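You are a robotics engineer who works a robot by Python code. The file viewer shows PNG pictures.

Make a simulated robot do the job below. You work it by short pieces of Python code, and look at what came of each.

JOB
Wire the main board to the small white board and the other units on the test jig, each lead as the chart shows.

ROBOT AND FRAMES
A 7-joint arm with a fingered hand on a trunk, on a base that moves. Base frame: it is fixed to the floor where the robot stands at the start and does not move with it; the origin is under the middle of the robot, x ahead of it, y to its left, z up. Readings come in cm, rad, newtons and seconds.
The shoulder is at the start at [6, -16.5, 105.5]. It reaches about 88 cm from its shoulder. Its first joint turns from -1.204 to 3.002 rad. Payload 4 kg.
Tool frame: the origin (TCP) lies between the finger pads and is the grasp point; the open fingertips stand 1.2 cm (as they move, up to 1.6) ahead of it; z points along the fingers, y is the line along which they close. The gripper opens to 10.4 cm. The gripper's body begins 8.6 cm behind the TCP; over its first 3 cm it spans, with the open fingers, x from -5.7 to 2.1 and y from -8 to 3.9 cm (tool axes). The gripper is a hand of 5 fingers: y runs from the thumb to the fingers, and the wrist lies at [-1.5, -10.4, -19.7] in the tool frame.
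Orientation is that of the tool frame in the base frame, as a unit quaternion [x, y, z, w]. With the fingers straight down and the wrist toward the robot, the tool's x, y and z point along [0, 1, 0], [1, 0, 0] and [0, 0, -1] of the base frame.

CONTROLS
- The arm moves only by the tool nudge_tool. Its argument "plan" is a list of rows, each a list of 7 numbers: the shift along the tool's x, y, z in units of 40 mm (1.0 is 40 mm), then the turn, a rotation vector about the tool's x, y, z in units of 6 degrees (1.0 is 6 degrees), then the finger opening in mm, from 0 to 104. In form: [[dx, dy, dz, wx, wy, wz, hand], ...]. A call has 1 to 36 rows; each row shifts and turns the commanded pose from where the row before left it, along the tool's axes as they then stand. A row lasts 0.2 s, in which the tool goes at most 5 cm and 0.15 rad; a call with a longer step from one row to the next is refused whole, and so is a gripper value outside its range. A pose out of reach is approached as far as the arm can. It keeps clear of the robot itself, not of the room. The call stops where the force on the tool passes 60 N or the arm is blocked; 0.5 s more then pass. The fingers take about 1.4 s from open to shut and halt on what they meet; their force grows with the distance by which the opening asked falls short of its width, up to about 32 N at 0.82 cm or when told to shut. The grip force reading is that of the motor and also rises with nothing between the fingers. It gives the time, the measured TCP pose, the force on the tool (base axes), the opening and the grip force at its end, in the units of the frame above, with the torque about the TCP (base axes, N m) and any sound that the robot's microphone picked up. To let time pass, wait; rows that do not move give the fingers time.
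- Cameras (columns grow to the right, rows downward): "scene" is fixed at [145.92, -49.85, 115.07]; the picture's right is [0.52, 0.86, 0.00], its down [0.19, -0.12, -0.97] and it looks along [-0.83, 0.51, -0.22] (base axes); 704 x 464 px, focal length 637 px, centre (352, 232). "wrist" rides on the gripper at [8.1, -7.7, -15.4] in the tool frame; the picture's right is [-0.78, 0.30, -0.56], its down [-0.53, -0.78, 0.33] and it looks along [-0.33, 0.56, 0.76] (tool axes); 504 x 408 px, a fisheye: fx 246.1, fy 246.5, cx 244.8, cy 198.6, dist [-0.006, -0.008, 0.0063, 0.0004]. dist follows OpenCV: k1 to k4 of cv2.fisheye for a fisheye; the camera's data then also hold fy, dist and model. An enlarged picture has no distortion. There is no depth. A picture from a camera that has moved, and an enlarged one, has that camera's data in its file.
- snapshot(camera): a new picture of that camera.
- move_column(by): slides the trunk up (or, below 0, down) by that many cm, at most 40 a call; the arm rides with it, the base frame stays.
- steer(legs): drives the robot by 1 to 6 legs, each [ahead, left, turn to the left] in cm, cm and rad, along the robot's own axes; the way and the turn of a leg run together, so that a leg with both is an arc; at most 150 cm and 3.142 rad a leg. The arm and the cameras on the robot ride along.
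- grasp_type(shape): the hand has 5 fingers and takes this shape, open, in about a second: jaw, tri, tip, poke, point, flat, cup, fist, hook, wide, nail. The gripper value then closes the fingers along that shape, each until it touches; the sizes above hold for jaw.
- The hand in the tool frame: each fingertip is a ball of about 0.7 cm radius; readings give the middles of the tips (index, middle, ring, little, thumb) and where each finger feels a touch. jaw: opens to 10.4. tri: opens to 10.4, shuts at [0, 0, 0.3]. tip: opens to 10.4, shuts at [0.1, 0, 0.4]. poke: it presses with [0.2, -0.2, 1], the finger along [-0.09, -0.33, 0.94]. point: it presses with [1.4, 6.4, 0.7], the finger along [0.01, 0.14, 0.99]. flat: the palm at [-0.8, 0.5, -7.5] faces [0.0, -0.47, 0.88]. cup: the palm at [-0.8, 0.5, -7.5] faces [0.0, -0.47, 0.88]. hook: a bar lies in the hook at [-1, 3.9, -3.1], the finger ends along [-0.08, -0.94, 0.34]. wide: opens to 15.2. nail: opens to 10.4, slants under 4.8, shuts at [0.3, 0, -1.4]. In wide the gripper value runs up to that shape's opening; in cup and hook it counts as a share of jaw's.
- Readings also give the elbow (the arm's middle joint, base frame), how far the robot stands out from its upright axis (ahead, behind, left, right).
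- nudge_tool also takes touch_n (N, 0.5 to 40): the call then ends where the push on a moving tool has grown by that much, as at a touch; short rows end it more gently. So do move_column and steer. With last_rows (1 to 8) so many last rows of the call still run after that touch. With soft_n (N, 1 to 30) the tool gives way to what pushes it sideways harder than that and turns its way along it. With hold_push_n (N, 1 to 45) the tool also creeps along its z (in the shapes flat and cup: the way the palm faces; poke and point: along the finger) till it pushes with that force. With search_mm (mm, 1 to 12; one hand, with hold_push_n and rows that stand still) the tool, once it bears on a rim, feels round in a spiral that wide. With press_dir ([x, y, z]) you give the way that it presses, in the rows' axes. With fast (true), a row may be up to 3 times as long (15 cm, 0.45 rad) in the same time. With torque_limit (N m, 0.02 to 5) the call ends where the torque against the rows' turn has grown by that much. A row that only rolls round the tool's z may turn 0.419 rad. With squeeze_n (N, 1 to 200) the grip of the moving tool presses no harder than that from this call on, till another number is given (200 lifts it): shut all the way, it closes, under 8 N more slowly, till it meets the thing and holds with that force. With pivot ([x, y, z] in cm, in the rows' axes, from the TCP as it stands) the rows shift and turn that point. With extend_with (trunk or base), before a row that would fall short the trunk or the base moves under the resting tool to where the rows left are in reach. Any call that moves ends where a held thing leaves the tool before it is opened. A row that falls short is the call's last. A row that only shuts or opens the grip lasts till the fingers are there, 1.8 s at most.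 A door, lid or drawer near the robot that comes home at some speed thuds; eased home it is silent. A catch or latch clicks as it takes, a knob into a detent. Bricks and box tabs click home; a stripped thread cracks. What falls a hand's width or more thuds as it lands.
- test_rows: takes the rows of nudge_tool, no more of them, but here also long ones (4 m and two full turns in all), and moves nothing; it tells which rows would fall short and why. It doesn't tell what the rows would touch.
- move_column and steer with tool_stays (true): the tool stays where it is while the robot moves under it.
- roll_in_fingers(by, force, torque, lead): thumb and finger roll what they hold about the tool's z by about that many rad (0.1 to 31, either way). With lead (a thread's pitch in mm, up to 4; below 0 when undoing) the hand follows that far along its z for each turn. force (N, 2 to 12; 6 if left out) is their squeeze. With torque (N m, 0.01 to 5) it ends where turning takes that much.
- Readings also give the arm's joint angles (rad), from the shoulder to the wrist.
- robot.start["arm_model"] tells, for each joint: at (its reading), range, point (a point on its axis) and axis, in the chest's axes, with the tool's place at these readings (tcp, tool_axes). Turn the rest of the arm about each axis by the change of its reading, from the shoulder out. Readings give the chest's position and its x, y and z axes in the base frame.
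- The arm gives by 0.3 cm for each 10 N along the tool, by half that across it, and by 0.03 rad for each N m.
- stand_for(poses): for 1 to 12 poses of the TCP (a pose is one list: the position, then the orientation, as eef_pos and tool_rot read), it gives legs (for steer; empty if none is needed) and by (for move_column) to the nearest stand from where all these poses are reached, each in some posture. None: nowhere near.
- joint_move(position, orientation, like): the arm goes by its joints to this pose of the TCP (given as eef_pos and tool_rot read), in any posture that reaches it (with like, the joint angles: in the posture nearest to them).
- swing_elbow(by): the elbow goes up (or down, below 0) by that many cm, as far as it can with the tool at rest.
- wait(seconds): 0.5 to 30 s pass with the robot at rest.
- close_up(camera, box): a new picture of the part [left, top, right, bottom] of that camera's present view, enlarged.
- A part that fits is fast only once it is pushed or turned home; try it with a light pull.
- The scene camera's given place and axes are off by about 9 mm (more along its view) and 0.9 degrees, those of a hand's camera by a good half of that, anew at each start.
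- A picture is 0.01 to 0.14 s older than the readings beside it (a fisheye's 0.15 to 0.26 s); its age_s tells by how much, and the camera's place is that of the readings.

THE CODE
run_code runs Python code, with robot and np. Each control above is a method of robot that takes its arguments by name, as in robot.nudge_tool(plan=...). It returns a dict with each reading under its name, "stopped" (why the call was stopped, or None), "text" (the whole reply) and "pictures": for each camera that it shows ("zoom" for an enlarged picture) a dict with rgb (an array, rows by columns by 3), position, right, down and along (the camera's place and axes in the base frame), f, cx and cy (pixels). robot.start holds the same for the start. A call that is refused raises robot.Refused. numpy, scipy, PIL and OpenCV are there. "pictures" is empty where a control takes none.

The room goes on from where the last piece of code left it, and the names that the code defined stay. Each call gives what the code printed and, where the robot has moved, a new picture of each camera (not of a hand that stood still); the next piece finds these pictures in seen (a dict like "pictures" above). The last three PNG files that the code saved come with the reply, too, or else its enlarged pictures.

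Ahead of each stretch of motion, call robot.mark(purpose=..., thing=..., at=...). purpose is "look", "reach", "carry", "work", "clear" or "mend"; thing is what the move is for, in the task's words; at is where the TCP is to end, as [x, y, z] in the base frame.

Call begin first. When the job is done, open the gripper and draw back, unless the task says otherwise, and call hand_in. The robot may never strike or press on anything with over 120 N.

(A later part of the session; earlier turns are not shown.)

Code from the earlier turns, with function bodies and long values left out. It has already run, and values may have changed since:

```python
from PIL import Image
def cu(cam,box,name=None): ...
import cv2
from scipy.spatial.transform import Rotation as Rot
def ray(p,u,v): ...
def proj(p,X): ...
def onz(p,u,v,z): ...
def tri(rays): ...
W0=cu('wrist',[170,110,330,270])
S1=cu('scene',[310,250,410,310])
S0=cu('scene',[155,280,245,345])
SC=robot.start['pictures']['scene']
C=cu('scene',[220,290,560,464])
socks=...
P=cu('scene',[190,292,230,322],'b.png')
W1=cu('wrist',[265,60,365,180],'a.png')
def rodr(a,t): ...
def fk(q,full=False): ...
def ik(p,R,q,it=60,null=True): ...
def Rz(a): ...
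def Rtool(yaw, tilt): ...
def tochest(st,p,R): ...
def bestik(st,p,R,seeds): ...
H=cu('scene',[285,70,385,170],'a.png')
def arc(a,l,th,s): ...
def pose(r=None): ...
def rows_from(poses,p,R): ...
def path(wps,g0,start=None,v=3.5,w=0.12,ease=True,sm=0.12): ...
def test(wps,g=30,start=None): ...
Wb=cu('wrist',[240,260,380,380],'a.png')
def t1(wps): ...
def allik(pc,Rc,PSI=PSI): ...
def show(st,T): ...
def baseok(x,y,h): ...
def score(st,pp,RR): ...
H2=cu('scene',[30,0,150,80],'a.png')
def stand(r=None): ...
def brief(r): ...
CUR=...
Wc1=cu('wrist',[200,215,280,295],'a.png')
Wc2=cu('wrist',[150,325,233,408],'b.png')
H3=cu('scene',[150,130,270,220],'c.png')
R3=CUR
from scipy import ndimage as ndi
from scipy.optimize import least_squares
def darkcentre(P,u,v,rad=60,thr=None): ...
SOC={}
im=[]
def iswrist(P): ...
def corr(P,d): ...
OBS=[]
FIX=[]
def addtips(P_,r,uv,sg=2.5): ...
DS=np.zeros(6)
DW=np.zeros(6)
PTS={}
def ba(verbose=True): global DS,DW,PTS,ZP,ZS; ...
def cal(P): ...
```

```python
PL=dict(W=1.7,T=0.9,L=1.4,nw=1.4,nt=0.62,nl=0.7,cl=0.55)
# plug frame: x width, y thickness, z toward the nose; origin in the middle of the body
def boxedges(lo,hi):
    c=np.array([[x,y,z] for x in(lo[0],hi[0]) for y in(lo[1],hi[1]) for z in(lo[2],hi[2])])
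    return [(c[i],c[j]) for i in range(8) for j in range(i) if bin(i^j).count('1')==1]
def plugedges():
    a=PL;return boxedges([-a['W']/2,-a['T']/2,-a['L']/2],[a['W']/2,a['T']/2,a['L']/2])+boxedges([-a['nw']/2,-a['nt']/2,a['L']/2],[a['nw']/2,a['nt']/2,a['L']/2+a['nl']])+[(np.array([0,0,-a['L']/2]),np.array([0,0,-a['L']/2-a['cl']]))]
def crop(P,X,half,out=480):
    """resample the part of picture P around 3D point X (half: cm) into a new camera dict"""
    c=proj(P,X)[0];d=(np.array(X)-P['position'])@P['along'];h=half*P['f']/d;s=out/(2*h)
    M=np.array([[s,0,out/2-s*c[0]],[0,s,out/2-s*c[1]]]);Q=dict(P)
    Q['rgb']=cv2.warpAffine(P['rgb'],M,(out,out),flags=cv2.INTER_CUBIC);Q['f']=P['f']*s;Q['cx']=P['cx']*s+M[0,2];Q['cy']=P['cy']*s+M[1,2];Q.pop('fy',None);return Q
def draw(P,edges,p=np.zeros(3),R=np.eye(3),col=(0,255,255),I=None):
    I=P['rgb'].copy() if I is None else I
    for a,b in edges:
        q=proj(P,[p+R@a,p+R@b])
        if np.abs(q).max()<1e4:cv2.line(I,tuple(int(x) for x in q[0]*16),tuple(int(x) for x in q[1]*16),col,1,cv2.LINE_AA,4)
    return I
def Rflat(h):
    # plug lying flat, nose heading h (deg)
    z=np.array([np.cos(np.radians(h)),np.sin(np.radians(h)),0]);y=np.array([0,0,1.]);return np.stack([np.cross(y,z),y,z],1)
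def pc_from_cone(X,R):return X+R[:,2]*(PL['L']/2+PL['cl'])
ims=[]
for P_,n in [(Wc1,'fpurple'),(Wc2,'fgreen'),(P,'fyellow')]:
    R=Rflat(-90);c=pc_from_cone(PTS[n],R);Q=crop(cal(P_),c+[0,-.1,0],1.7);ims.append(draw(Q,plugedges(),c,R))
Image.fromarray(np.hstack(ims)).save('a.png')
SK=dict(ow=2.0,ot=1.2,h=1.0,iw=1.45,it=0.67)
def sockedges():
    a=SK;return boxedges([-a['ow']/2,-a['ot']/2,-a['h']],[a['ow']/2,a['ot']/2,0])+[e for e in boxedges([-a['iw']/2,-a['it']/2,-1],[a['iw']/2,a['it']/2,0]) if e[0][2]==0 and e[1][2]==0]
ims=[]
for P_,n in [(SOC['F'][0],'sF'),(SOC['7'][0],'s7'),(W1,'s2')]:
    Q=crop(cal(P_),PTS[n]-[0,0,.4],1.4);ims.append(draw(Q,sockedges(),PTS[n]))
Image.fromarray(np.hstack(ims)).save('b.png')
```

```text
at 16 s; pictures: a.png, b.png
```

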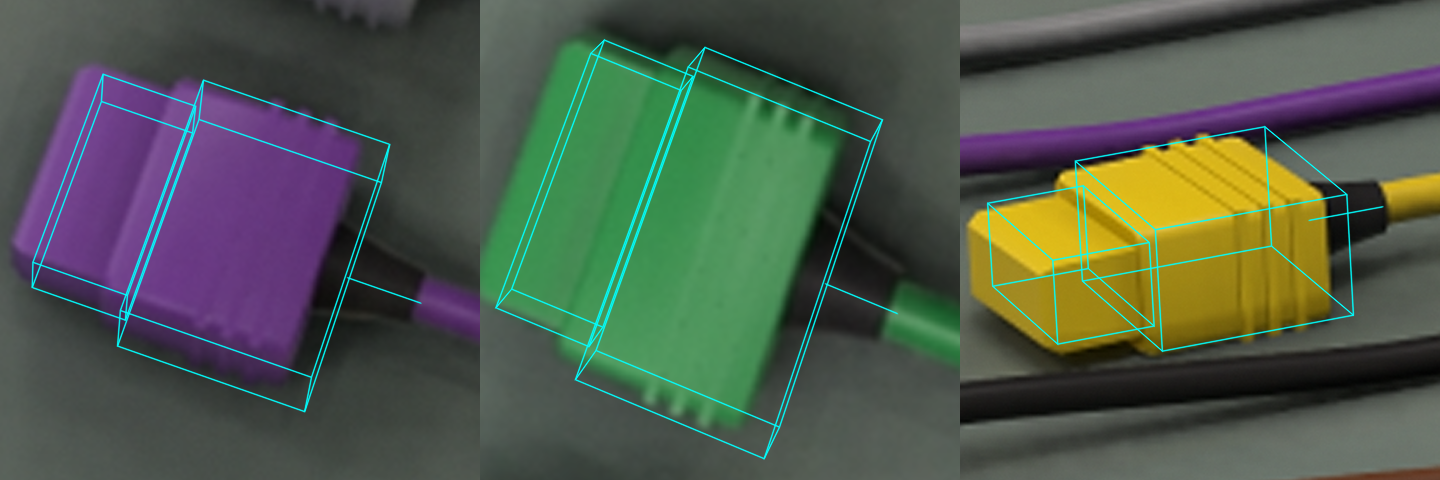

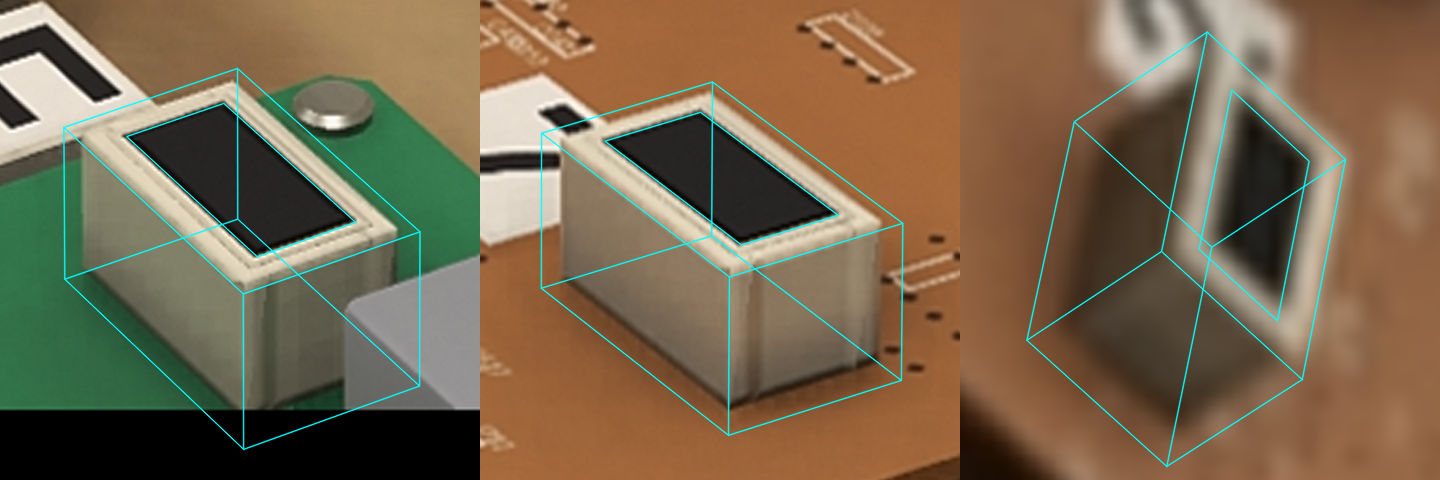

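```python
PL.update(W=1.7,T=0.9,L=1.38,nw=1.5,nt=0.7,nl=0.7,cl=0.7);SK.update(ow=1.85,ot=1.05,h=0.85)
ZT=77.95;GCMD=104
def move(wps,v=3.5,w=0.12,ease=True,check=True,**kw):
    global CUR,GCMD
    ps=path(wps,GCMD,v=v,w=w,ease=ease);p,R=pose();rows=rows_from(ps,p,R)
    if check and len(rows)<=36:
        t=robot.test_rows(plan=rows)['text']
        if not t.startswith('every row'):print('NOT MOVED:',t);return None
    for i in range(0,len(rows),36):
        CUR=robot.nudge_tool(plan=rows[i:i+36],**kw)
        if CUR['stopped']:break
    GCMD=wps[-1][2];brief(CUR);return CUR
def tipsw(r=None):
    r=r or CUR;p,R=pose(r);t=np.array(r['fingertips']);return p+R@t[0],p+R@t[4]
def wz(X,half=28):
    """calibrated enlarged wrist picture around the 3D point X"""
    W=robot.snapshot(camera='wrist')['pictures']['wrist'];u,v=proj(cal(W),X)[0]
    u=min(max(u,half),504-half);v=min(max(v,half),408-half)
    return robot.close_up(camera='wrist',box=[float(u-half),float(v-half),float(u+half),float(v+half)])['pictures']['zoom']
def sz(X,hw=58.5):
    u,v=proj(cal(SC),X)[0];hh=hw*464/704
    l=min(max(u-hw,0),704-2*hw);t=min(max(v-hh,0),464-2*hh)
    return robot.close_up(camera='scene',box=[float(l),float(t),float(l+2*hw),float(t+2*hh)])['pictures']['zoom']
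def save(I,n='a.png'):Image.fromarray(I).save(n)
RP=Rtool(180,-41)
cp=pc_from_cone(PTS['fpurple'],Rflat(-90));print(cp)
tgt=np.array([cp[0]+0.4,cp[1],ZT+0.7+3])-RP@[0.05,0,0.35]
robot.mark(purpose='reach',thing='purple lead, front plug',at=(tgt-[0,0,3]).tolist())
move([(tgt,RP,24)],v=2.0)
print(CUR['fingertips'],tipsw(),tgt)
Wd=wz(cp,42);Sd=sz(cp+[0,0,1.5]);save(Wd['rgb'],'a.png');save(Sd['rgb'],'b.png');Rd=CUR
```

```text
[ 41.87 -20.31  78.4 ]
t 19.0 pos [42.12, -20.06, 81.87] rot [0.665, -0.66, 0.246, 0.248] F [-0.7, 0.0, 0.1] T [-0.01, 0.01, -0.01] gap 2.39 grip 0.0 stopped None
    ["joints allow a turn about the tool's z of: [0.698, -0.873]"]
[[0.06, 1.83, 0.41], [-0.84, -0.33, -4.7], [-2.58, -0.66, -5.51], [-3.68, -0.76, -6.12], [0.03, -1.93, 0.3]] (array([ 40.29, -20.38,  81.61]), array([ 44.05, -20.27,  81.65])) [ 42.27 -20.05  81.88]
at 19 s; pictures: scene, wrist, a.png, b.png
```

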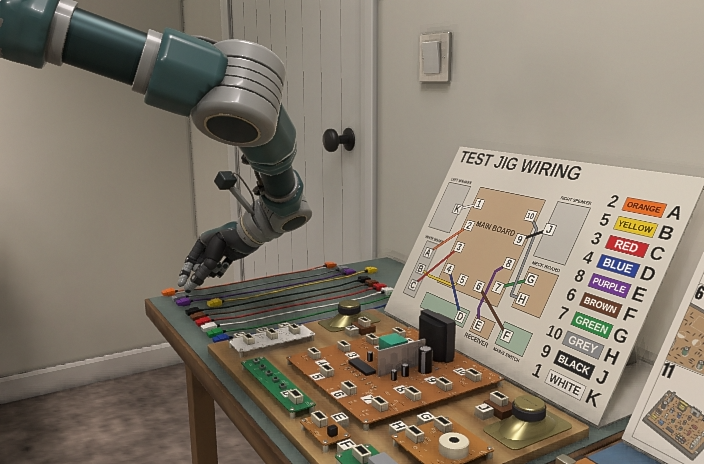

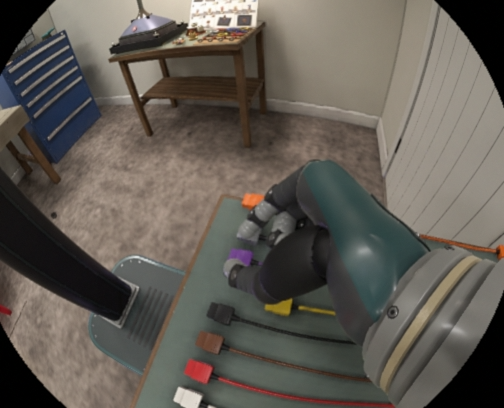

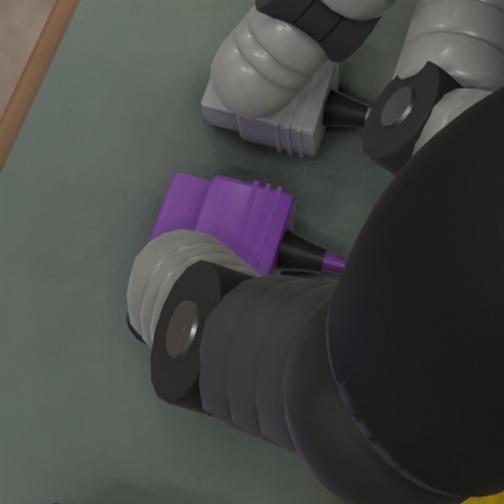

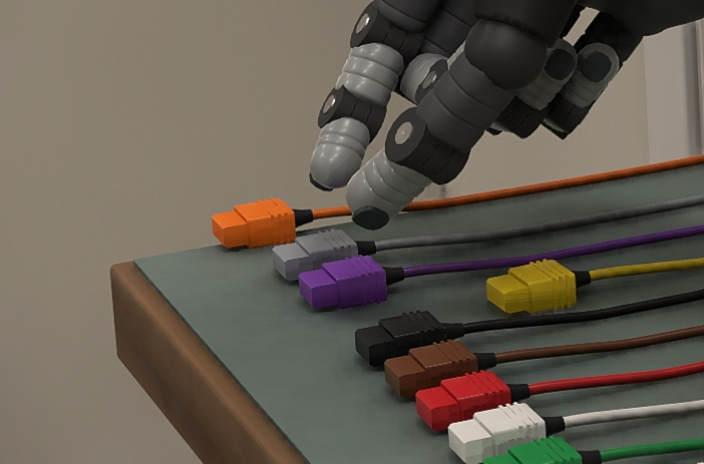

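```python
def circ(P,X,r,I,col=(255,255,0)):
    d=np.array(X)-P['position'];d/=np.linalg.norm(d);a=np.cross(d,[0.3,0.2,1]);a/=np.linalg.norm(a);b=np.cross(d,a)
    t=np.linspace(0,2*np.pi,40);q=proj(P,X+r*(np.cos(t)[:,None]*a+np.sin(t)[:,None]*b))
    cv2.polylines(I,[(q*16).astype(np.int32)],True,col,1,cv2.LINE_AA,4);return I
ims=[]
for P_ in (Wd,Sd):
    Q=crop(cal(P_),cp+[0,0,1.6],3.3,640);I=draw(Q,plugedges(),cp,Rflat(-90))
    I=draw(Q,plugedges(),pc_from_cone(PTS['fgrey'],Rflat(-90)),Rflat(-90),I=I)
    for X in tipsw():circ(Q,X,0.69,I)
    ims.append(I)
save(np.hstack(ims))
```

```text
at 19 s; pictures: a.png
```

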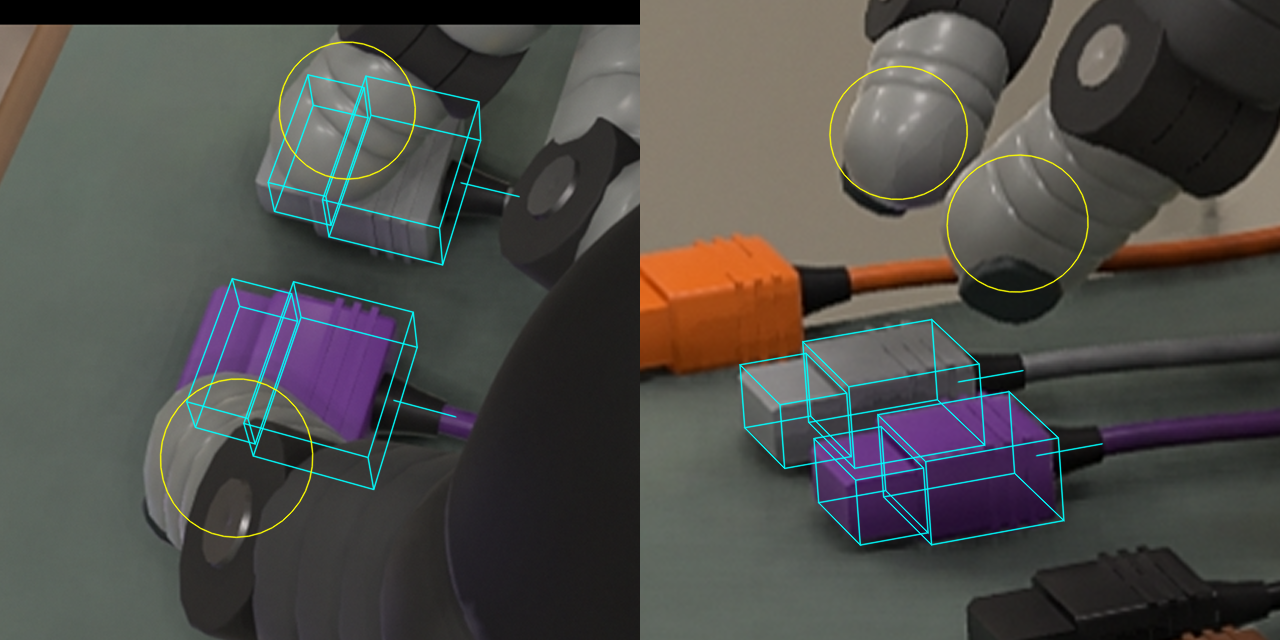

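```python
from scipy.spatial import ConvexHull
import itertools
PL.update(bv=0.06,tp=0.07,tl=0.15)
def plugparts(a=None):
    a=a or PL;b=a['bv'];h=np.array([a['W'],a['T'],a['L']])/2
    body=[np.array(s)*(h-b*(1-np.eye(3)[k])) for s in itertools.product((-1,1),repeat=3) for k in range(3)]
    z1=a['L']/2+a['nl'];nose=[]
    for sx,sy in itertools.product((-1,1),repeat=2):
        nose+= [[sx*a['nw']/2,sy*a['nt']/2,a['L']/2-.1],[sx*a['nw']/2,sy*a['nt']/2,z1-a['tl']],[sx*(a['nw']/2-a['tp']),sy*(a['nt']/2-a['tp']),z1]]
    return [np.array(body),np.array(nose)]
def contour(P,p,R,step=0.07,a=None):
    parts=plugparts(a);H_=[];out=[]
    for V in parts:
        q=proj(P,p+V@R.T);h=ConvexHull(q).vertices;H_.append((q[h],h))
    sc=P['f']/((p-P['position'])@P['along'])
    ce=proj(P,[p-R[:,2]*PL['L']/2,p-R[:,2]*(PL['L']/2+PL['cl'])])
    for i,(q,h) in enumerate(H_):
        oth=H_[1-i][0].astype(np.float32)
        for j in range(len(h)):
            k=(j+1)%len(h);d=q[k]-q[j];l=np.linalg.norm(d)
            if l<0.15*sc:continue
            n=np.array([d[1],-d[0]])/l;m=max(1,int(l/(step*sc)))
            for t in (np.arange(m)+.5)/m:
                x=q[j]+t*d
                if cv2.pointPolygonTest(oth,(float(x[0]),float(x[1])),True)>-0.05*sc:continue
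                out.append((i,h[j],h[k],t,n))
    return out,sc
def cpts(c,a=None):
    parts=plugparts(a);return np.array([parts[i][j]*(1-t)+parts[i][k]*t for i,j,k,t,n in c])
def feat(P):
    if '_f' not in P or P['_f'].shape[:2]!=P['rgb'].shape[:2]:
        I=ndi.gaussian_filter(P['rgb'].astype(float),(0.7,0.7,0))+6;s=I.sum(2,keepdims=True)
        P['_f']=np.concatenate([I/s*4,np.log(s)*0.35],2)
    return P['_f']
COL={'purple':(120,55,150),'orange':(235,110,30),'yellow':(215,185,30),'red':(205,35,40),'green':(45,145,65),'blue':(45,65,160),'brown':(115,68,45),'grey':(128,126,126),'white':(220,215,205),'black':(32,32,32)}
def edges(P,p,R,col,rng_=0.2,skip=None,a=None):
    c,sc=contour(P,p,R,a=a);M=cpts(c,a);q=proj(P,p+M@R.T);N=np.array([x[4] for x in c]);F=feat(P)
    r=max(3,rng_*sc);k=max(2,int(0.05*sc/0.5));s=np.arange(-r-k*.5,r+k*.5+.01,0.5)
    xy=q[:,None]+s[None,:,None]*N[:,None]
    pr=np.stack([ndi.map_coordinates(F[...,i],[xy[...,1],xy[...,0]],order=1,mode='nearest') for i in range(4)],-1)
    ref=np.array(COL[col],float)+6;rf=np.r_[ref/ref.sum()*4,np.log(ref.sum())*0.35]
    wl=1.0 if col in('white','black') else 0.6 if col=='grey' else 0.25
    D=np.sqrt(((pr-rf)[...,:3]**2).sum(-1)+(wl*(pr-rf)[...,3])**2)
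    n=len(s);g=np.linalg.norm(pr[:,k+2:n-k+2][:,:n-2*k]-pr[:,k-2:n-k-2],axis=-1) if k>2 else np.linalg.norm(pr[:,4:]-pr[:,:-4],axis=-1)
    st=D[:,2*k:]-D[:,:-2*k];ss=s[k:n-k]
    sco=g*np.clip(st,0,None)*np.exp(-0.5*(ss/r/0.8)**2)
    j=sco.argmax(1);ok=(sco.max(1)>0.0015)&(q[:,0]>2)&(q[:,1]>2)&(q[:,0]<F.shape[1]-3)&(q[:,1]<F.shape[0]-3)
    e=q+ss[j][:,None]*N
    if skip is not None:ok&=~skip(P,q,M)
    return [c[i] for i in np.nonzero(ok)[0]],e[ok],N[ok],sc
def fitplug(views,p,R,col,sp=(.5,.5,.5),sr=(.2,.2,.2),rngs=(0.3,0.15,0.08),skip=None,prior=None,verbose=True):
    """views: calibrated pictures; sp, sr: prior widths along the plug's own axes"""
    p0,R0=np.array(p,float),R.copy();x=np.zeros(6)
    def ps(x):return p0+R0@x[:3],R0@Rot.from_rotvec(x[3:]).as_matrix()
    for rg in rngs:
        E=[(P,)+edges(P,*ps(x),col,rg,skip) for P in views];E=[(P,cpts(c),e,N,sc) for P,c,e,N,sc in E if len(c)]
        def f(x):
            p,R=ps(x);r=[((proj(P,p+M@R.T)-e)*N).sum(1)/sc/0.02 for P,M,e,N,sc in E]
            r=np.concatenate(r);r=np.sign(r)*np.sqrt(np.log1p(r*r))*0.6
            return np.r_[r,x[:3]/sp,x[3:]/sr,prior(p,R) if prior else []]
        s=least_squares(f,x);x=s.x
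    n=sum(len(e[1]) for e in E);inl=int((np.abs(s.fun[:n])<0.6).sum())
    if verbose:print(col,'fit shift',x[:3],'turn',np.degrees(x[3:]).round(1),'inliers',inl,'/',n)
    fitplug.E=E;return ps(x)
def overlay(P,p,R,half=2.0,out=480,extra=None,c=None):
    Q=crop(P,p if c is None else c,half,out);I=Q['rgb'].copy();cc,sc=contour(Q,p,R,0.04)
    for x in proj(Q,p+cpts(cc)@R.T):cv2.circle(I,(int(x[0]*16),int(x[1]*16)),12,(0,255,255),-1,cv2.LINE_AA,4)
    draw(Q,plugedges()[-1:],p,R,I=I)
    if extra:extra(Q,I)
    return I
jobs=[(Wc1,'fpurple'),(Wc1,'forange'),(Wc2,'fgreen'),(Wc2,'fred'),(Wc2,'fblue'),(P,'fyellow'),(Wd,'fpurple'),(S0,'fpurple'),(S0,'forange'),(S0,'fred'),(S0,'fgreen'),(W0,'rpurple'),(W0,'rred'),(W0,'ryellow'),(W0,'rorange'),(S1,'rpurple'),(S1,'rred'),(S1,'ryellow'),(S1,'rorange')]
ims=[];FITS=[]
for P_,n in jobs:
    R=Rflat(-90 if n[0]=='f' else 90);Q=cal(P_);c=pc_from_cone(PTS[n],R)
    p,R=fitplug([Q],c,R,n[1:],sp=(.2,.2,.2),sr=(.01,.1,.01));FITS.append((P_,Q,n,p,R));ims.append(overlay(Q,p,R,1.7,280))
save(np.vstack([np.hstack((ims+ims)[i:i+5]) for i in range(0,20,5)]))
```

```text
purple fit shift [-0.05  0.04  0.05] turn [ 0.4 -0.7 -0.2] inliers 76 / 99
orange fit shift [-0.04 -0.06  0.04] turn [0.3 0.7 0. ] inliers 60 / 97
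green fit shift [-0.05  0.06  0.07] turn [ 0.6 -0.5  0.6] inliers 79 / 110
red fit shift [-0.05  0.15  0.04] turn [ 0.5 -0.1 -0. ] inliers 86 / 103
blue fit shift [-0.04  0.05  0.07] turn [0.5 0.8 0.3] inliers 83 / 118
yellow fit shift [0.08 0.   0.04] turn [ 0.6  4.7 -0.6] inliers 63 / 87
purple fit shift [-0.05 -0.3   0.28] turn [-0.1  1.2  0. ] inliers 49 / 62
purple fit shift [0.03 0.02 0.06] turn [ 0.4  0.9 -0.1] inliers 71 / 86
orange fit shift [0.04 0.01 0.03] turn [ 0.3  1.6 -0.1] inliers 73 / 86
red fit shift [0.02 0.06 0.07] turn [ 0.6  2.6 -0.1] inliers 46 / 66
green fit shift [0.01 0.01 0.06] turn [0.5 1.3 0.3] inliers 50 / 72
purple fit shift [-0.02  0.   -0.1 ] turn [-0.  -1.9  0.1] inliers 45 / 97
red fit shift [0.11 0.02 0.  ] turn [-0.1  0.7 -0. ] inliers 46 / 95
yellow fit shift [0.23 0.16 0.02] turn [ 0.   4.1 -0.1] inliers 32 / 97
orange fit shift [0.15 0.2  0.1 ] turn [ 0.1 -4.9 -0.1] inliers 27 / 99
purple fit shift [ 0.11 -0.   -0.11] turn [ 0.5 -5.7 -0.6] inliers 45 / 79
red fit shift [ 0.02 -0.01 -0.08] turn [-0.2 -2.2 -0.1] inliers 48 / 71
yellow fit shift [ 0.07  0.03 -0.13] turn [-0.4  0.6  0.4] inliers 62 / 80
orange fit shift [ 0.01 -0.02 -0.07] turn [-0.1 -3.5  0.2] inliers 67 / 80
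at 19 s; pictures: a.png
```

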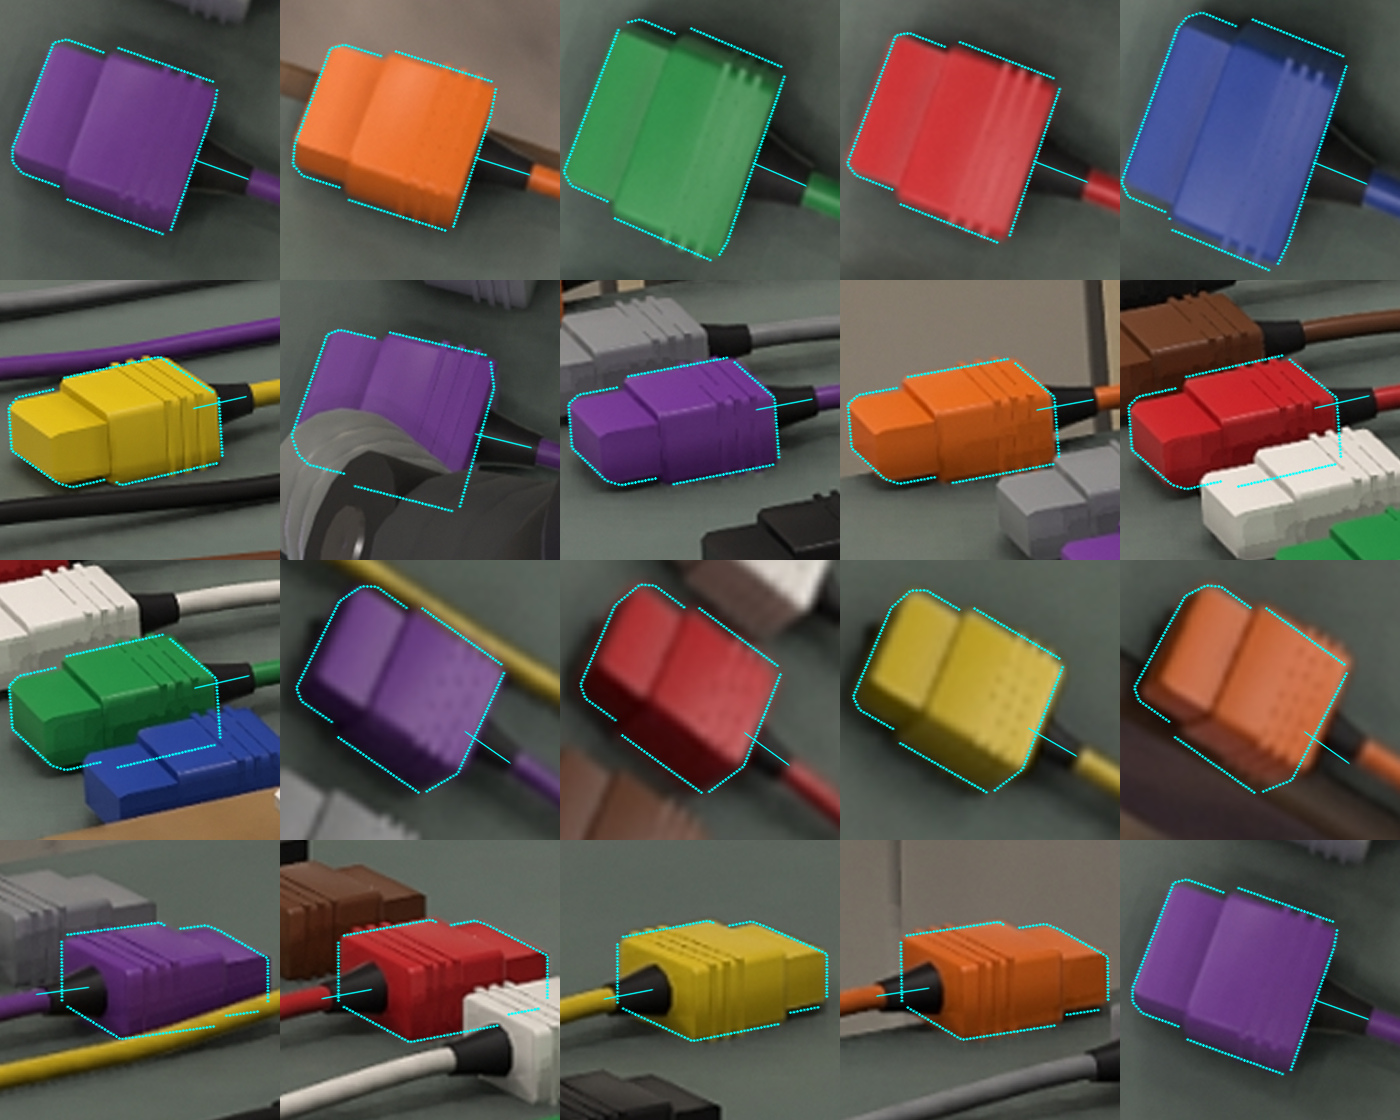

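```python
keys=['W','T','L','nw','nt','nl']
for it in range(3):
    E=[(Q,p,R)+edges(Q,p,R,n[1:],0.1) for P_,Q,n,p,R in FITS]
    def f(x):
        a=dict(PL);a.update(zip(keys,x[:6]));r=[]
        for i,(Q,p,R,c,e,N,sc) in enumerate(E):
            d=x[6+3*i:9+3*i];los=(p-Q['position']);los/=np.linalg.norm(los);u=np.cross(los,[0,0,1]);u/=np.linalg.norm(u);v=np.cross(los,u)
            pp=p+u*d[0]+v*d[1];RR=Rz(d[2])@R
            r.append(((proj(Q,pp+cpts(c,a)@RR.T)-e)*N).sum(1)/sc/0.015)
        return np.concatenate(r)
    s=least_squares(f,np.r_[[PL[k] for k in keys],np.zeros(3*len(E))],loss='cauchy');PL.update(zip(keys,map(float,s.x[:6])));print(s.x[:6].round(3))
    F2=[]
    for P_,Q,n,p,R in FITS:
        R0_=Rflat(-90 if n[0]=='f' else 90);c=pc_from_cone(PTS[n],R0_);los=(p-Q['position']);los/=np.linalg.norm(los);p=p+los*((c-p)@los)
        p,R=fitplug([Q],p,R,n[1:],sp=(.2,.2,.2),sr=(.005,.05,.005),rngs=(.12,.08),prior=lambda pp,RR:[(pp-c)@los/0.01],verbose=False);F2.append((P_,Q,n,p,R))
    FITS=F2
OBS=[o for o in OBS if o[0][0]=='s']
for P_,Q,n,p,R in FITS:
    u,v=proj(Q,p)[0];sc=Q['f']/((p-Q['position'])@Q['along']);OBS.append((n,P_,u,v,0.025*sc))
PTS={k:v for k,v in PTS.items() if k[0]=='s'}
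FIX=[(X,P_,u,v,6) for X,P_,u,v,s_ in FIX]
ba()
```

```text
[1.65 0.95 1.4  1.45 0.68 0.72]
[1.64 0.95 1.41 1.44 0.69 0.71]
[1.64 0.95 1.41 1.43 0.68 0.71]
DS [ 0.32 -0.22  0.34] [-0.43 -0.15  0.21] DW [ 0.03 -0.29 -0.71] [ 0.27 -0.03 -0.06] ZS 80.99 ZP 78.431
sd [0.38 0.18 0.36] [0.11 0.12 0.16] [0.11 0.11 0.16] [0.12 0.12]
rms 0.41 []
fblue [ 60.84 -20.46  78.43]; fgreen [ 58.13 -20.44  78.41]; forange [ 35.31 -21.09  78.43]; fpurple [ 41.89 -20.39  78.43]; fred [ 52.7  -20.43  78.45]; fyellow [ 45.11 -15.93  78.43]; rorange [35.15 11.67 78.41]; rpurple [41.79 12.33 78.44]; rred [52.69 12.27 78.43]; ryellow [42.83 16.72 78.44]; s1 [76.67 -0.11 81.  ]; s10 [92.34 -0.14 80.99]; s2 [76.61 -4.57 80.98]; s3 [76.64 -9.12 80.99]; s4 [ 76.68 -13.65  80.99]; s5 [ 81.98 -14.68  80.99]; s6 [ 87.31 -14.7   80.99]; s7 [ 92.35 -13.72  81.  ]; s8 [92.37 -9.22 81.  ]; s9 [92.34 -4.67 80.99]; sA [ 67.62 -12.1   80.99]; sB [ 67.61 -15.62  80.99]; sC [ 67.63 -19.14  80.99]; sD [ 86.01 -20.92  80.99]; sE [ 91.72 -20.94  80.98]; sF [ 99.57 -20.58  80.99]; sG [ 99.37 -10.53  80.99]; sH [ 99.36 -14.15  80.99]; sJ [98.4  -1.71 81.02]; sK [70.69 -2.09 81.02];
at 19 s; pictures: none, as the robot has not moved
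```

```python
ZT=ZP-PL['T']/2
X,e=tri([ray(cal(Wd),181,330),ray(cal(Sd),402,133)]);p,R=pose();print('thumb IP disc',X,R.T@(X-p),e)
X,e=tri([ray(cal(Wd),397,106),ray(cal(Sd),428,78)]);print('middle DIP disc',X,R.T@(X-p),e)
cp=PTS['fpurple']
def tcp_for(mid,R,off=(0.05,-0.05,0.38)):return np.array(mid)-R@np.array(off)
a=tcp_for([42.17,cp[1],ZT+1.55],RP)
move([(a,RP,20.5)],v=1.0)
print(tipsw())
b=tcp_for([42.45,cp[1],ZT+0.45],RP)
move([(b,RP,20.5)],v=0.15,ease=False,touch_n=2.5)
print(tipsw(),CUR['fingertips'])
We=wz(cp,42);Se=sz(cp+[0,0,.5]);save(We['rgb'],'a.png');save(Se['rgb'],'b.png')
```

```text
thumb IP disc [ 45.23 -19.69  83.64] [ 0.9  -3.1  -1.58] [np.float64(0.02958578039612286), np.float64(0.029585780396122592)]
middle DIP disc [ 41.89 -17.86  84.09] [-0.21  0.23 -3.12] [np.float64(0.02502958042675588), np.float64(0.025029580426752122)]
t 20.9 pos [42.03, -20.1, 79.71] rot [0.662, -0.661, 0.25, 0.249] F [0.3, 0.4, 0.5] T [0.0, -0.01, -0.02] gap 2.0 grip 0.1 stopped None
    ["joints allow a turn about the tool's z of: [0.698, -0.698]"]
(array([ 40.32, -20.35,  79.3 ]), array([ 43.96, -20.32,  79.51]))
t 22.8 pos [42.35, -20.15, 79.28] rot [-0.66, 0.666, -0.247, -0.246] F [0.1, 0.9, 1.9] T [-0.02, -0.05, 0.01] gap 1.98 grip 0.0 stopped stopped in row 7: the force on the tool changed by as much as was asked; the commanded pose now lies on the row's line, as far along as the tool got
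    ['touch: [-, -, -, -, [-0.56, -1.96, 1.25]]', "joints allow a turn about the tool's z of: [0.698, -0.698]", "stopped in row 7: the force on the tool changed by as much as was asked; the commanded pose now lies on the row's line, as far along as the tool got"]
(array([ 40.64, -20.38,  78.86]), array([ 44.28, -20.38,  79.08])) [[-0.08, 1.71, 0.47], [-0.83, -0.36, -4.73], [-2.49, -0.68, -5.51], [-3.84, -0.75, -6.2], [0.03, -1.93, 0.3]]
at 23 s; pictures: scene, wrist, a.png, b.png
```

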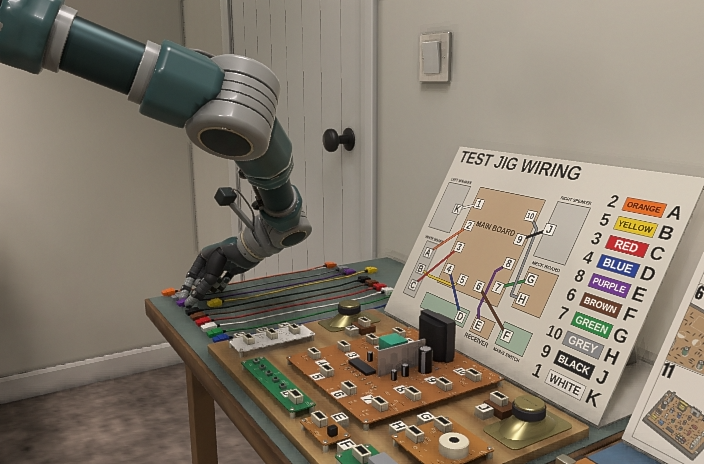

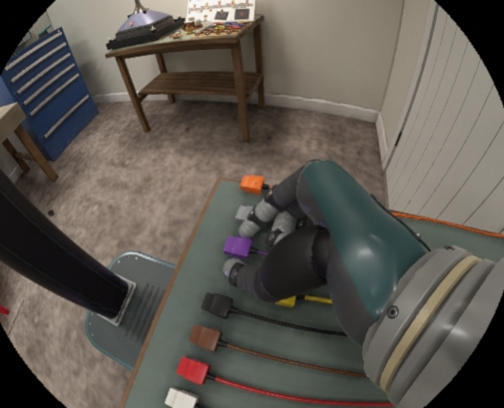

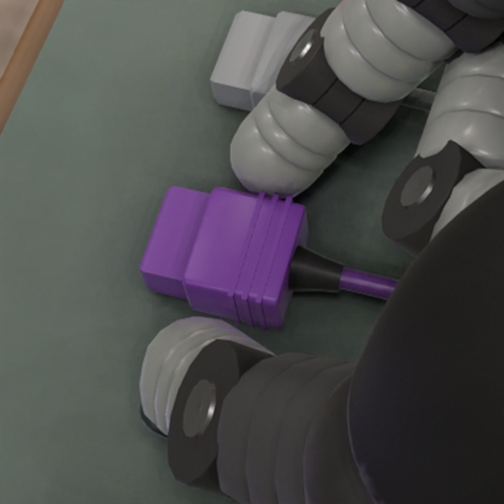

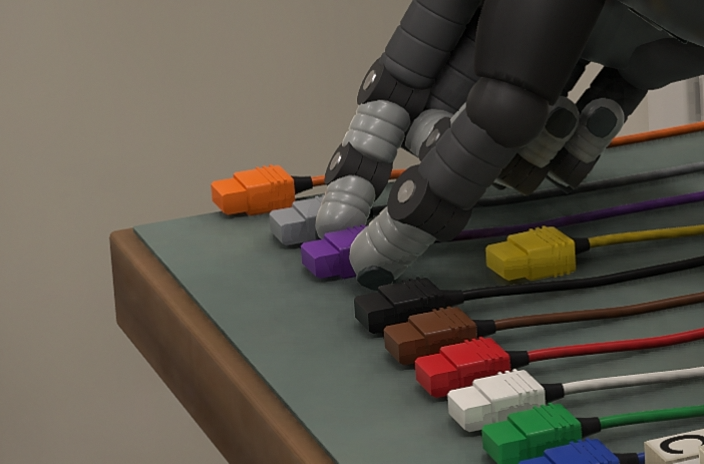

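```python
Re=CUR;p,R=pose()
ti,e1=tri([ray(cal(We),274,153),ray(cal(Se),341,222)]);tt,e2=tri([ray(cal(We),192,370),ray(cal(Se),378,252)])
print(ti,R.T@(ti-p),e1,tt,R.T@(tt-p),e2)
pp,RR=fitplug([cal(We),cal(Se)],cp+[0.3,0,0],Rflat(-90),'purple',sp=(.5,.05,.3),sr=(.03,.3,.03));print(pp,RR)
def ex(Q,I):circ(Q,ti,0.65,I);circ(Q,tt,0.76,I)
save(np.hstack([overlay(cal(P_),pp,RR,2.8,700,ex,c=pp+[.3,0,.3]) for P_ in (We,Se)]))
```

```text
[ 40.67 -20.38  78.88] [-0.07  1.68  0.45] [np.float64(0.02185965472848618), np.float64(0.021859654728477364)] [ 44.21 -20.41  79.06] [ 0.03 -1.86  0.34] [np.float64(0.058263669560689874), np.float64(0.058263669560694224)]
purple fit shift [-0.04  0.01  0.  ] turn [0.6 1.5 0.5] inliers 134 / 163
[ 42.15 -20.39  78.44] [[ 1.   -0.01  0.03]
 [ 0.03 -0.01 -1.  ]
 [ 0.01  1.   -0.01]]
at 23 s; pictures: a.png
```

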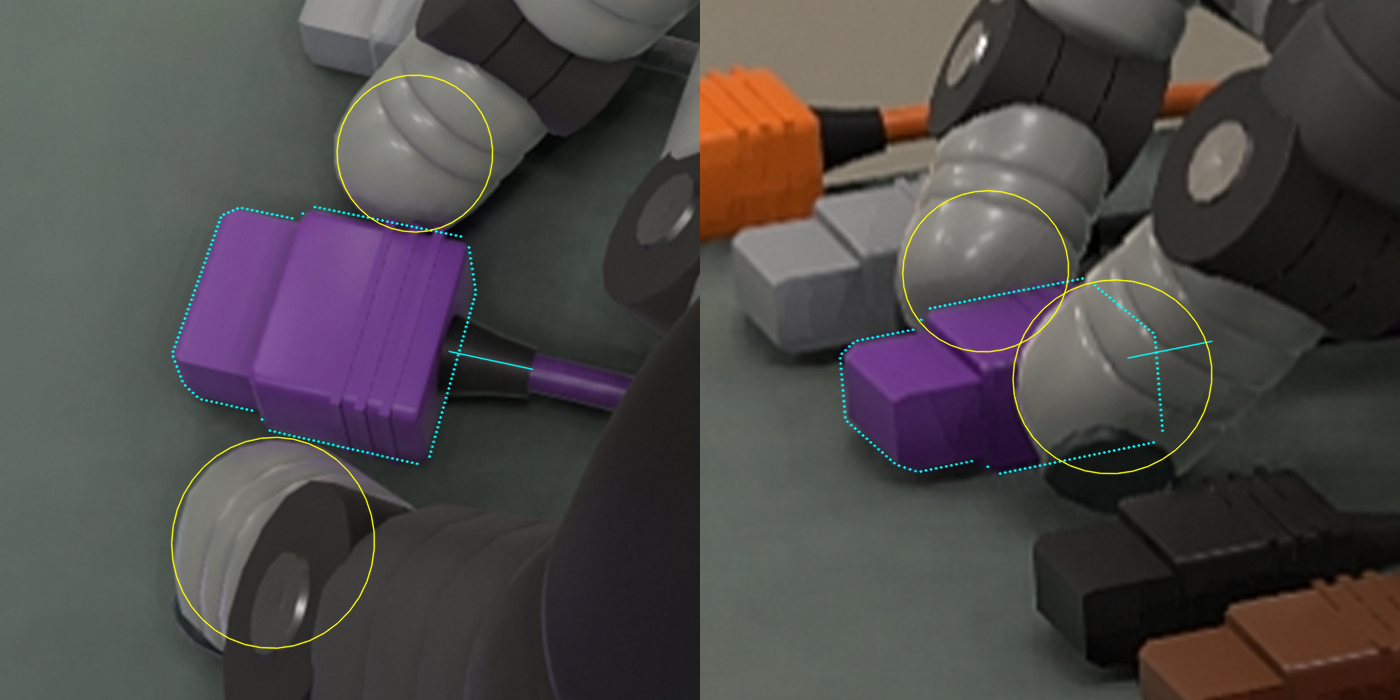

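```python
def grip(g,n=1,**kw):
    global CUR,GCMD
    CUR=robot.nudge_tool(plan=[[0,0,0,0,0,0,float(g)]]*n,**kw);GCMD=g;brief(CUR);return CUR
def shift(d,n=1,g=None,hold=0,**kw):
    """shift the commanded pose by d (base axes, cm) in n rows"""
    global CUR,GCMD
    p,R=pose();g=GCMD if g is None else g;s=R.T@np.array(d,float)/4/n
    CUR=robot.nudge_tool(plan=[[*map(float,s),0,0,0,float(g)]]*n+[[0,0,0,0,0,0,float(g)]]*hold,**kw);GCMD=g;brief(CUR);return CUR
shift([0,0,-0.12],1,hold=2)
grip(0,1,squeeze_n=12)
print(CUR['fingertips'])
robot.mark(purpose='carry',thing='purple lead, front plug',at=[42.3,-19.5,81.3])
shift([0,0.3,2.0],3,hold=2)
print(CUR['fingertips'])
p,R=pose();Wf=wz(p,36);Sf=sz(p);save(Wf['rgb'],'a.png');save(Sf['rgb'],'b.png')
```

```text
t 23.4 pos [42.35, -20.15, 79.27] rot [-0.66, 0.666, -0.248, -0.245] F [0.4, 2.0, 3.6] T [0.03, -0.06, 0.04] gap 1.97 grip 0.0 stopped None
    ['mean force: [0.59, 0.8, 3.68]', 'touch: [[-0.33, 2.34, 0.58], -, -, -, [-0.48, -1.95, 1.21]]', "joints allow a turn about the tool's z of: [0.698, -0.698]"]
t 24.1 pos [42.39, -20.13, 79.28] rot [-0.66, 0.665, -0.249, -0.246] F [1.6, 0.8, 3.5] T [0.03, -0.07, -0.02] gap 0.61 grip 9.9 stopped None
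    ['mean force: [1.89, 1.55, 4.19]', 'touch: [[-0.14, 0.9, 0.69], -, -, -, [-0.12, -1.38, 0.97]]', "joints allow a turn about the tool's z of: [0.698, -0.698]"]
[[0.16, 1.18, 0.48], [-0.83, -0.36, -4.73], [-2.49, -0.68, -5.51], [-3.84, -0.75, -6.2], [0.1, -1.56, 0.4]]
t 25.3 pos [42.26, -19.94, 80.98] rot [-0.66, 0.665, -0.248, -0.247] F [0.7, 0.5, -1.0] T [-0.04, -0.01, 0.01] gap 0.95 grip 5.7 stopped None
    ['mean force: [-0.05, -0.29, 0.44]', 'touch: [[0.0, 0.62, 0.42], -, -, -, [-0.01, -0.95, 0.38]]', "joints allow a turn about the tool's z of: [0.698, -0.873]"]
[[0.06, 1.2, 0.43], [-0.84, -0.27, -5.57], [-2.54, -0.58, -6.47], [-3.57, -0.61, -6.91], [-0.03, -1.34, 0.32]]
at 25 s; pictures: scene, wrist, a.png, b.png
```

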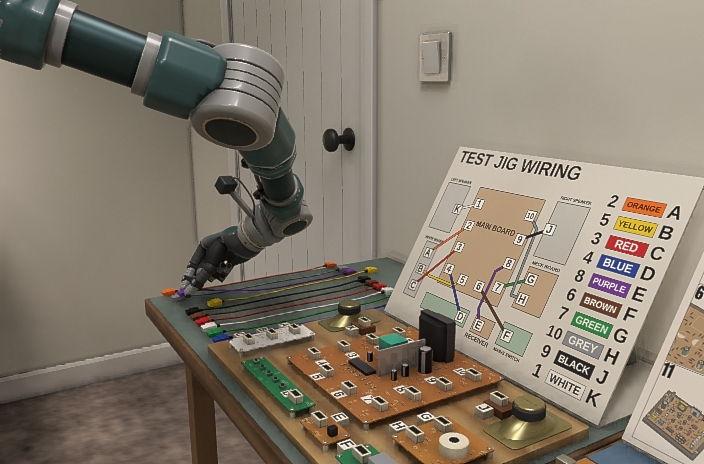

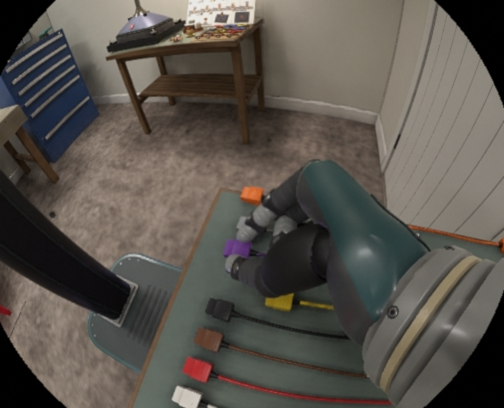

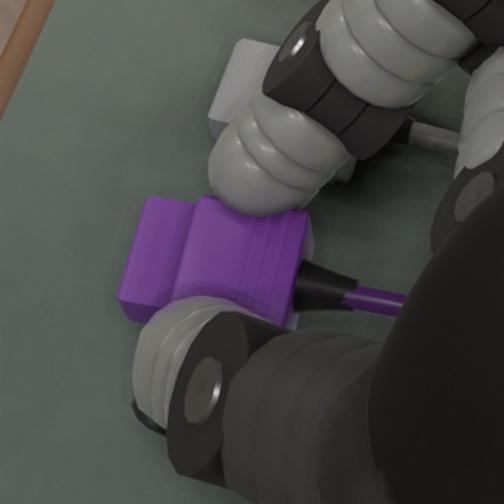

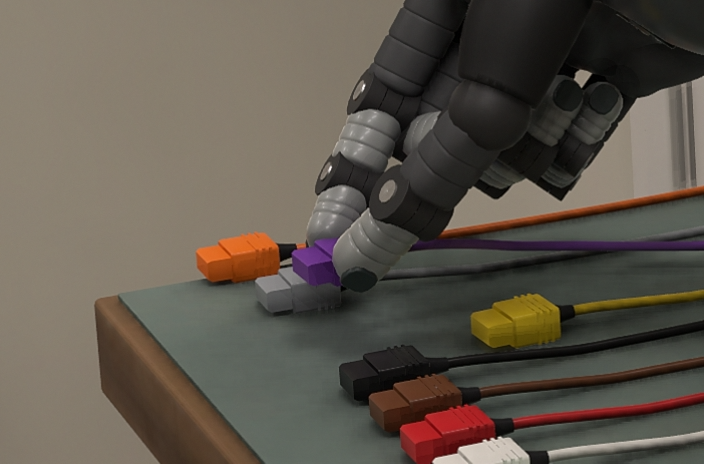

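```python
Rf=CUR;p,R=pose()
def fingerskip(r):
    p,R=pose(r);t=np.array(r['fingertips'])
    caps=[(t[0],t[0]+[0.1,1.0,-1.6],0.72),(t[4],t[4]+[0,-1.4,-1.9],0.88)]
    def skip(P,q,M):
        out=np.zeros(len(q),bool)
        for a,b,rad in caps:
            A,B=p+R@a,p+R@b;ab=proj(P,[A,B]);sc=P['f']/((A-P['position'])@P['along'])
            d=ab[1]-ab[0];s=np.clip((q-ab[0])@d/(d@d),0,1.5);out|=np.linalg.norm(q-ab[0]-s[:,None]*d,axis=1)<rad*sc*1.05
        return out
    return skip
g0=p+R@[0,-0.15,0.4]-[0,0,0.45]
pp,RR=fitplug([cal(Wf),cal(Sf)],g0,Rflat(-90),'purple',sp=(.4,.4,.4),sr=(.2,.2,.2),skip=fingerskip(CUR))
print(pp,RR,'in tool',R.T@(pp-p),R.T@RR)
ti,tt=tipsw();print('tips in plug frame',RR.T@(ti-pp),RR.T@(tt-pp),'contacts',RR.T@(p+R@[0,.62,.42]-pp),RR.T@(p+R@[-.01,-.95,.38]-pp))
def ex(Q,I):circ(Q,ti,0.65,I);circ(Q,tt,0.76,I)
save(np.hstack([overlay(cal(P_),pp,RR,2.4,700,ex) for P_ in (Wf,Sf)]))
```

```text
purple fit shift [-0.04 -0.15 -0.06] turn [-9.4  5.9  1.1] inliers 65 / 87
[ 42.37 -20.14  80.08] [[ 0.99 -0.03  0.1 ]
 [ 0.1   0.16 -0.98]
 [ 0.01  0.99  0.16]] in tool [-0.44 -0.11  0.81] [[-0.08  0.52  0.85]
 [-0.99  0.02 -0.11]
 [-0.08 -0.85  0.52]]
tips in plug frame [-1.31  0.62  0.09] [1.23 0.61 0.23] contacts [-0.73  0.58  0.09] [0.84 0.57 0.23]
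at 25 s; pictures: a.png
```

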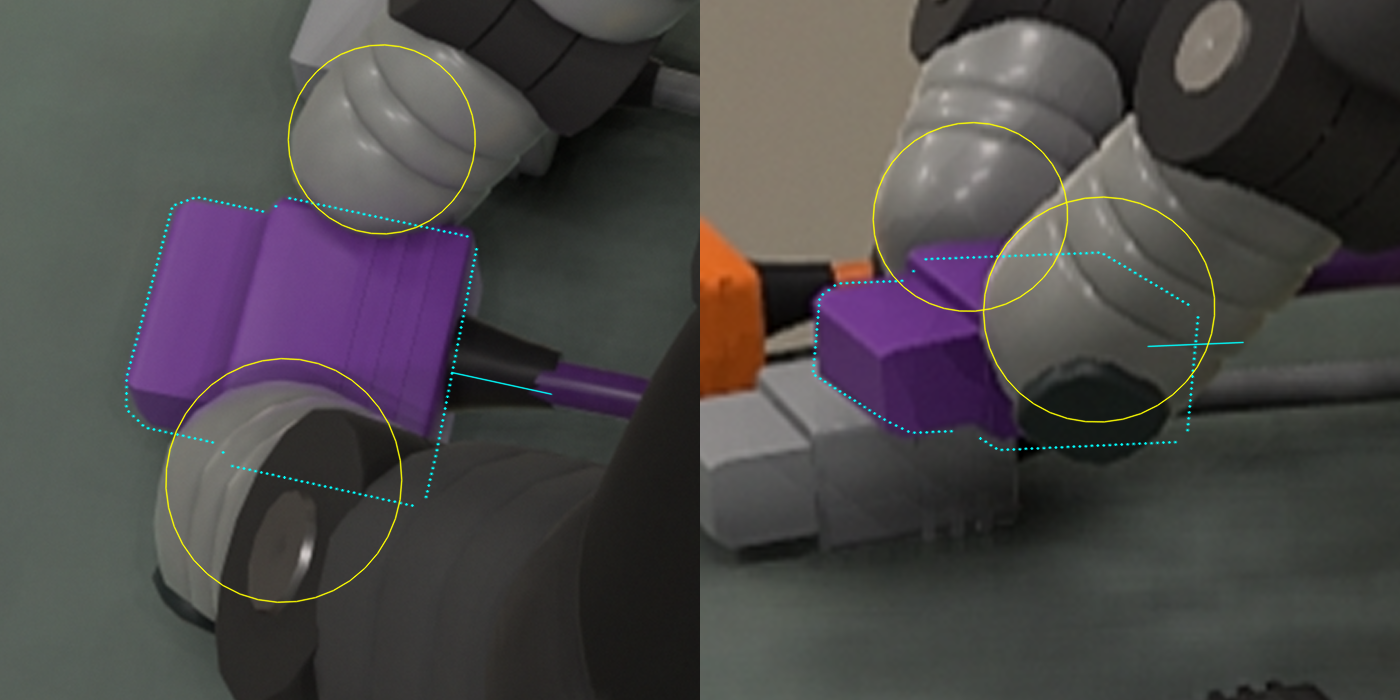

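```python
for P_,pts in [(Wc2,[(250,5),(27,500),(237,0),(14,495),(120,425),(290,500)]),(Wc1,[(108,90),(0,340),(100,72),(0,290)]),(We,[(62,0),(0,133),(38,0),(0,80)])]:
    print([onz(cal(P_),u,v,77.95).round(2) for u,v in pts])
print(onz(cal(Wc2),120,437,79.1),onz(cal(Wc2),250,495,79.1))
Sg=cu('scene',[135,255,375,413],'a.png')
```

```text
[array([ 51.2 , -24.91,  77.95]), array([ 65.3 , -25.22,  77.95]), array([ 51.2 , -25.5 ,  77.95]), array([ 65.32, -25.66,  77.95]), array([ 63.14, -23.4 ,  77.95]), array([ 63.14, -17.46,  77.95])]
[array([ 35.11, -24.89,  77.95]), array([ 42.45, -24.91,  77.95]), array([ 34.66, -25.3 ,  77.95]), array([ 41.28, -25.42,  77.95])]
[array([ 38.19, -25.04,  77.95]), array([ 40.89, -25.02,  77.95]), array([ 38.28, -25.45,  77.95]), array([ 39.96, -25.43,  77.95])]
[ 63.01 -23.09  79.1 ] [ 63.02 -18.7   79.1 ]
at 25 s; pictures: a.png
```

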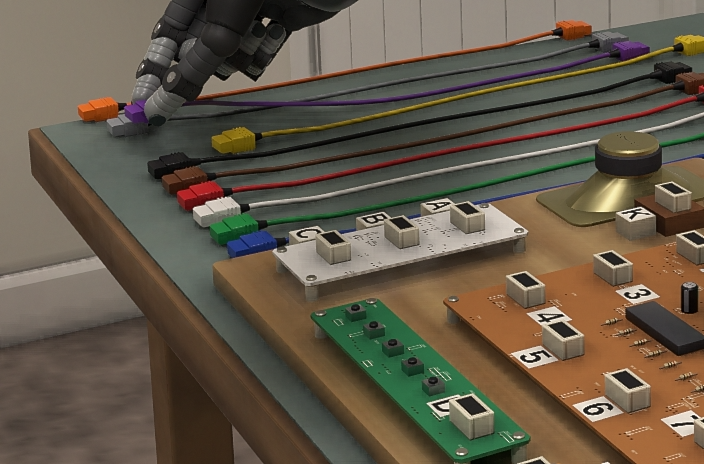

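```python
YE=-25.45
off=np.array([-0.42,-0.11,0.74]);R2=Rtool(180,-28)
t2=np.array([42.1,YE-2.0,77.8])-R2@off
robot.mark(purpose='carry',thing='purple lead, front plug to the table edge',at=t2.tolist())
p,R=pose()
move([(np.array([t2[0],t2[1]+1.2,80.3]),Rtool(180,-33),0),(t2,R2,0)],v=1.2)
grip(26,1);grip(26,3)
p,R=pose();c=p+R@off;Wg=wz(c,40);Sg=sz(c);save(Wg['rgb'],'a.png');save(Sg['rgb'],'b.png');print(CUR['fingertips'])
```

```text
t 27.8 pos [42.05, -27.3, 78.75] rot [0.687, -0.685, 0.172, 0.17] F [-0.5, 0.5, -0.3] T [0.0, 0.01, 0.0] gap 0.91 grip 5.0 stopped None
    ['touch: [[-0.04, 0.7, 0.47], -, -, -, [0.14, -0.85, 0.39]]', "joints allow a turn about the tool's z of: [0.349, -5.76]"]
t 29.3 pos [42.04, -27.29, 78.76] rot [0.687, -0.685, 0.172, 0.17] F [0.1, -0.6, -0.3] T [-0.04, 0.0, 0.01] gap 2.65 grip 0.0 stopped None
    ['mean force: [0.11, 0.07, -0.1]', "joints allow a turn about the tool's z of: [0.349, -5.76]"]
t 30.1 pos [42.03, -27.29, 78.76] rot [0.687, -0.685, 0.172, 0.17] F [-0.1, 0.3, 0.7] T [0.01, -0.02, 0.02] gap 2.67 grip 0.0 stopped None
    ['mean force: [-0.03, 0.07, 0.03]', "joints allow a turn about the tool's z of: [0.349, -5.76]"]
[[-0.02, 2.08, 0.4], [-0.88, -0.34, -4.66], [-2.56, -0.68, -5.53], [-3.59, -0.74, -6.17], [0.0, -2.14, 0.34]]
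at 30 s; pictures: scene, wrist, a.png, b.png
```

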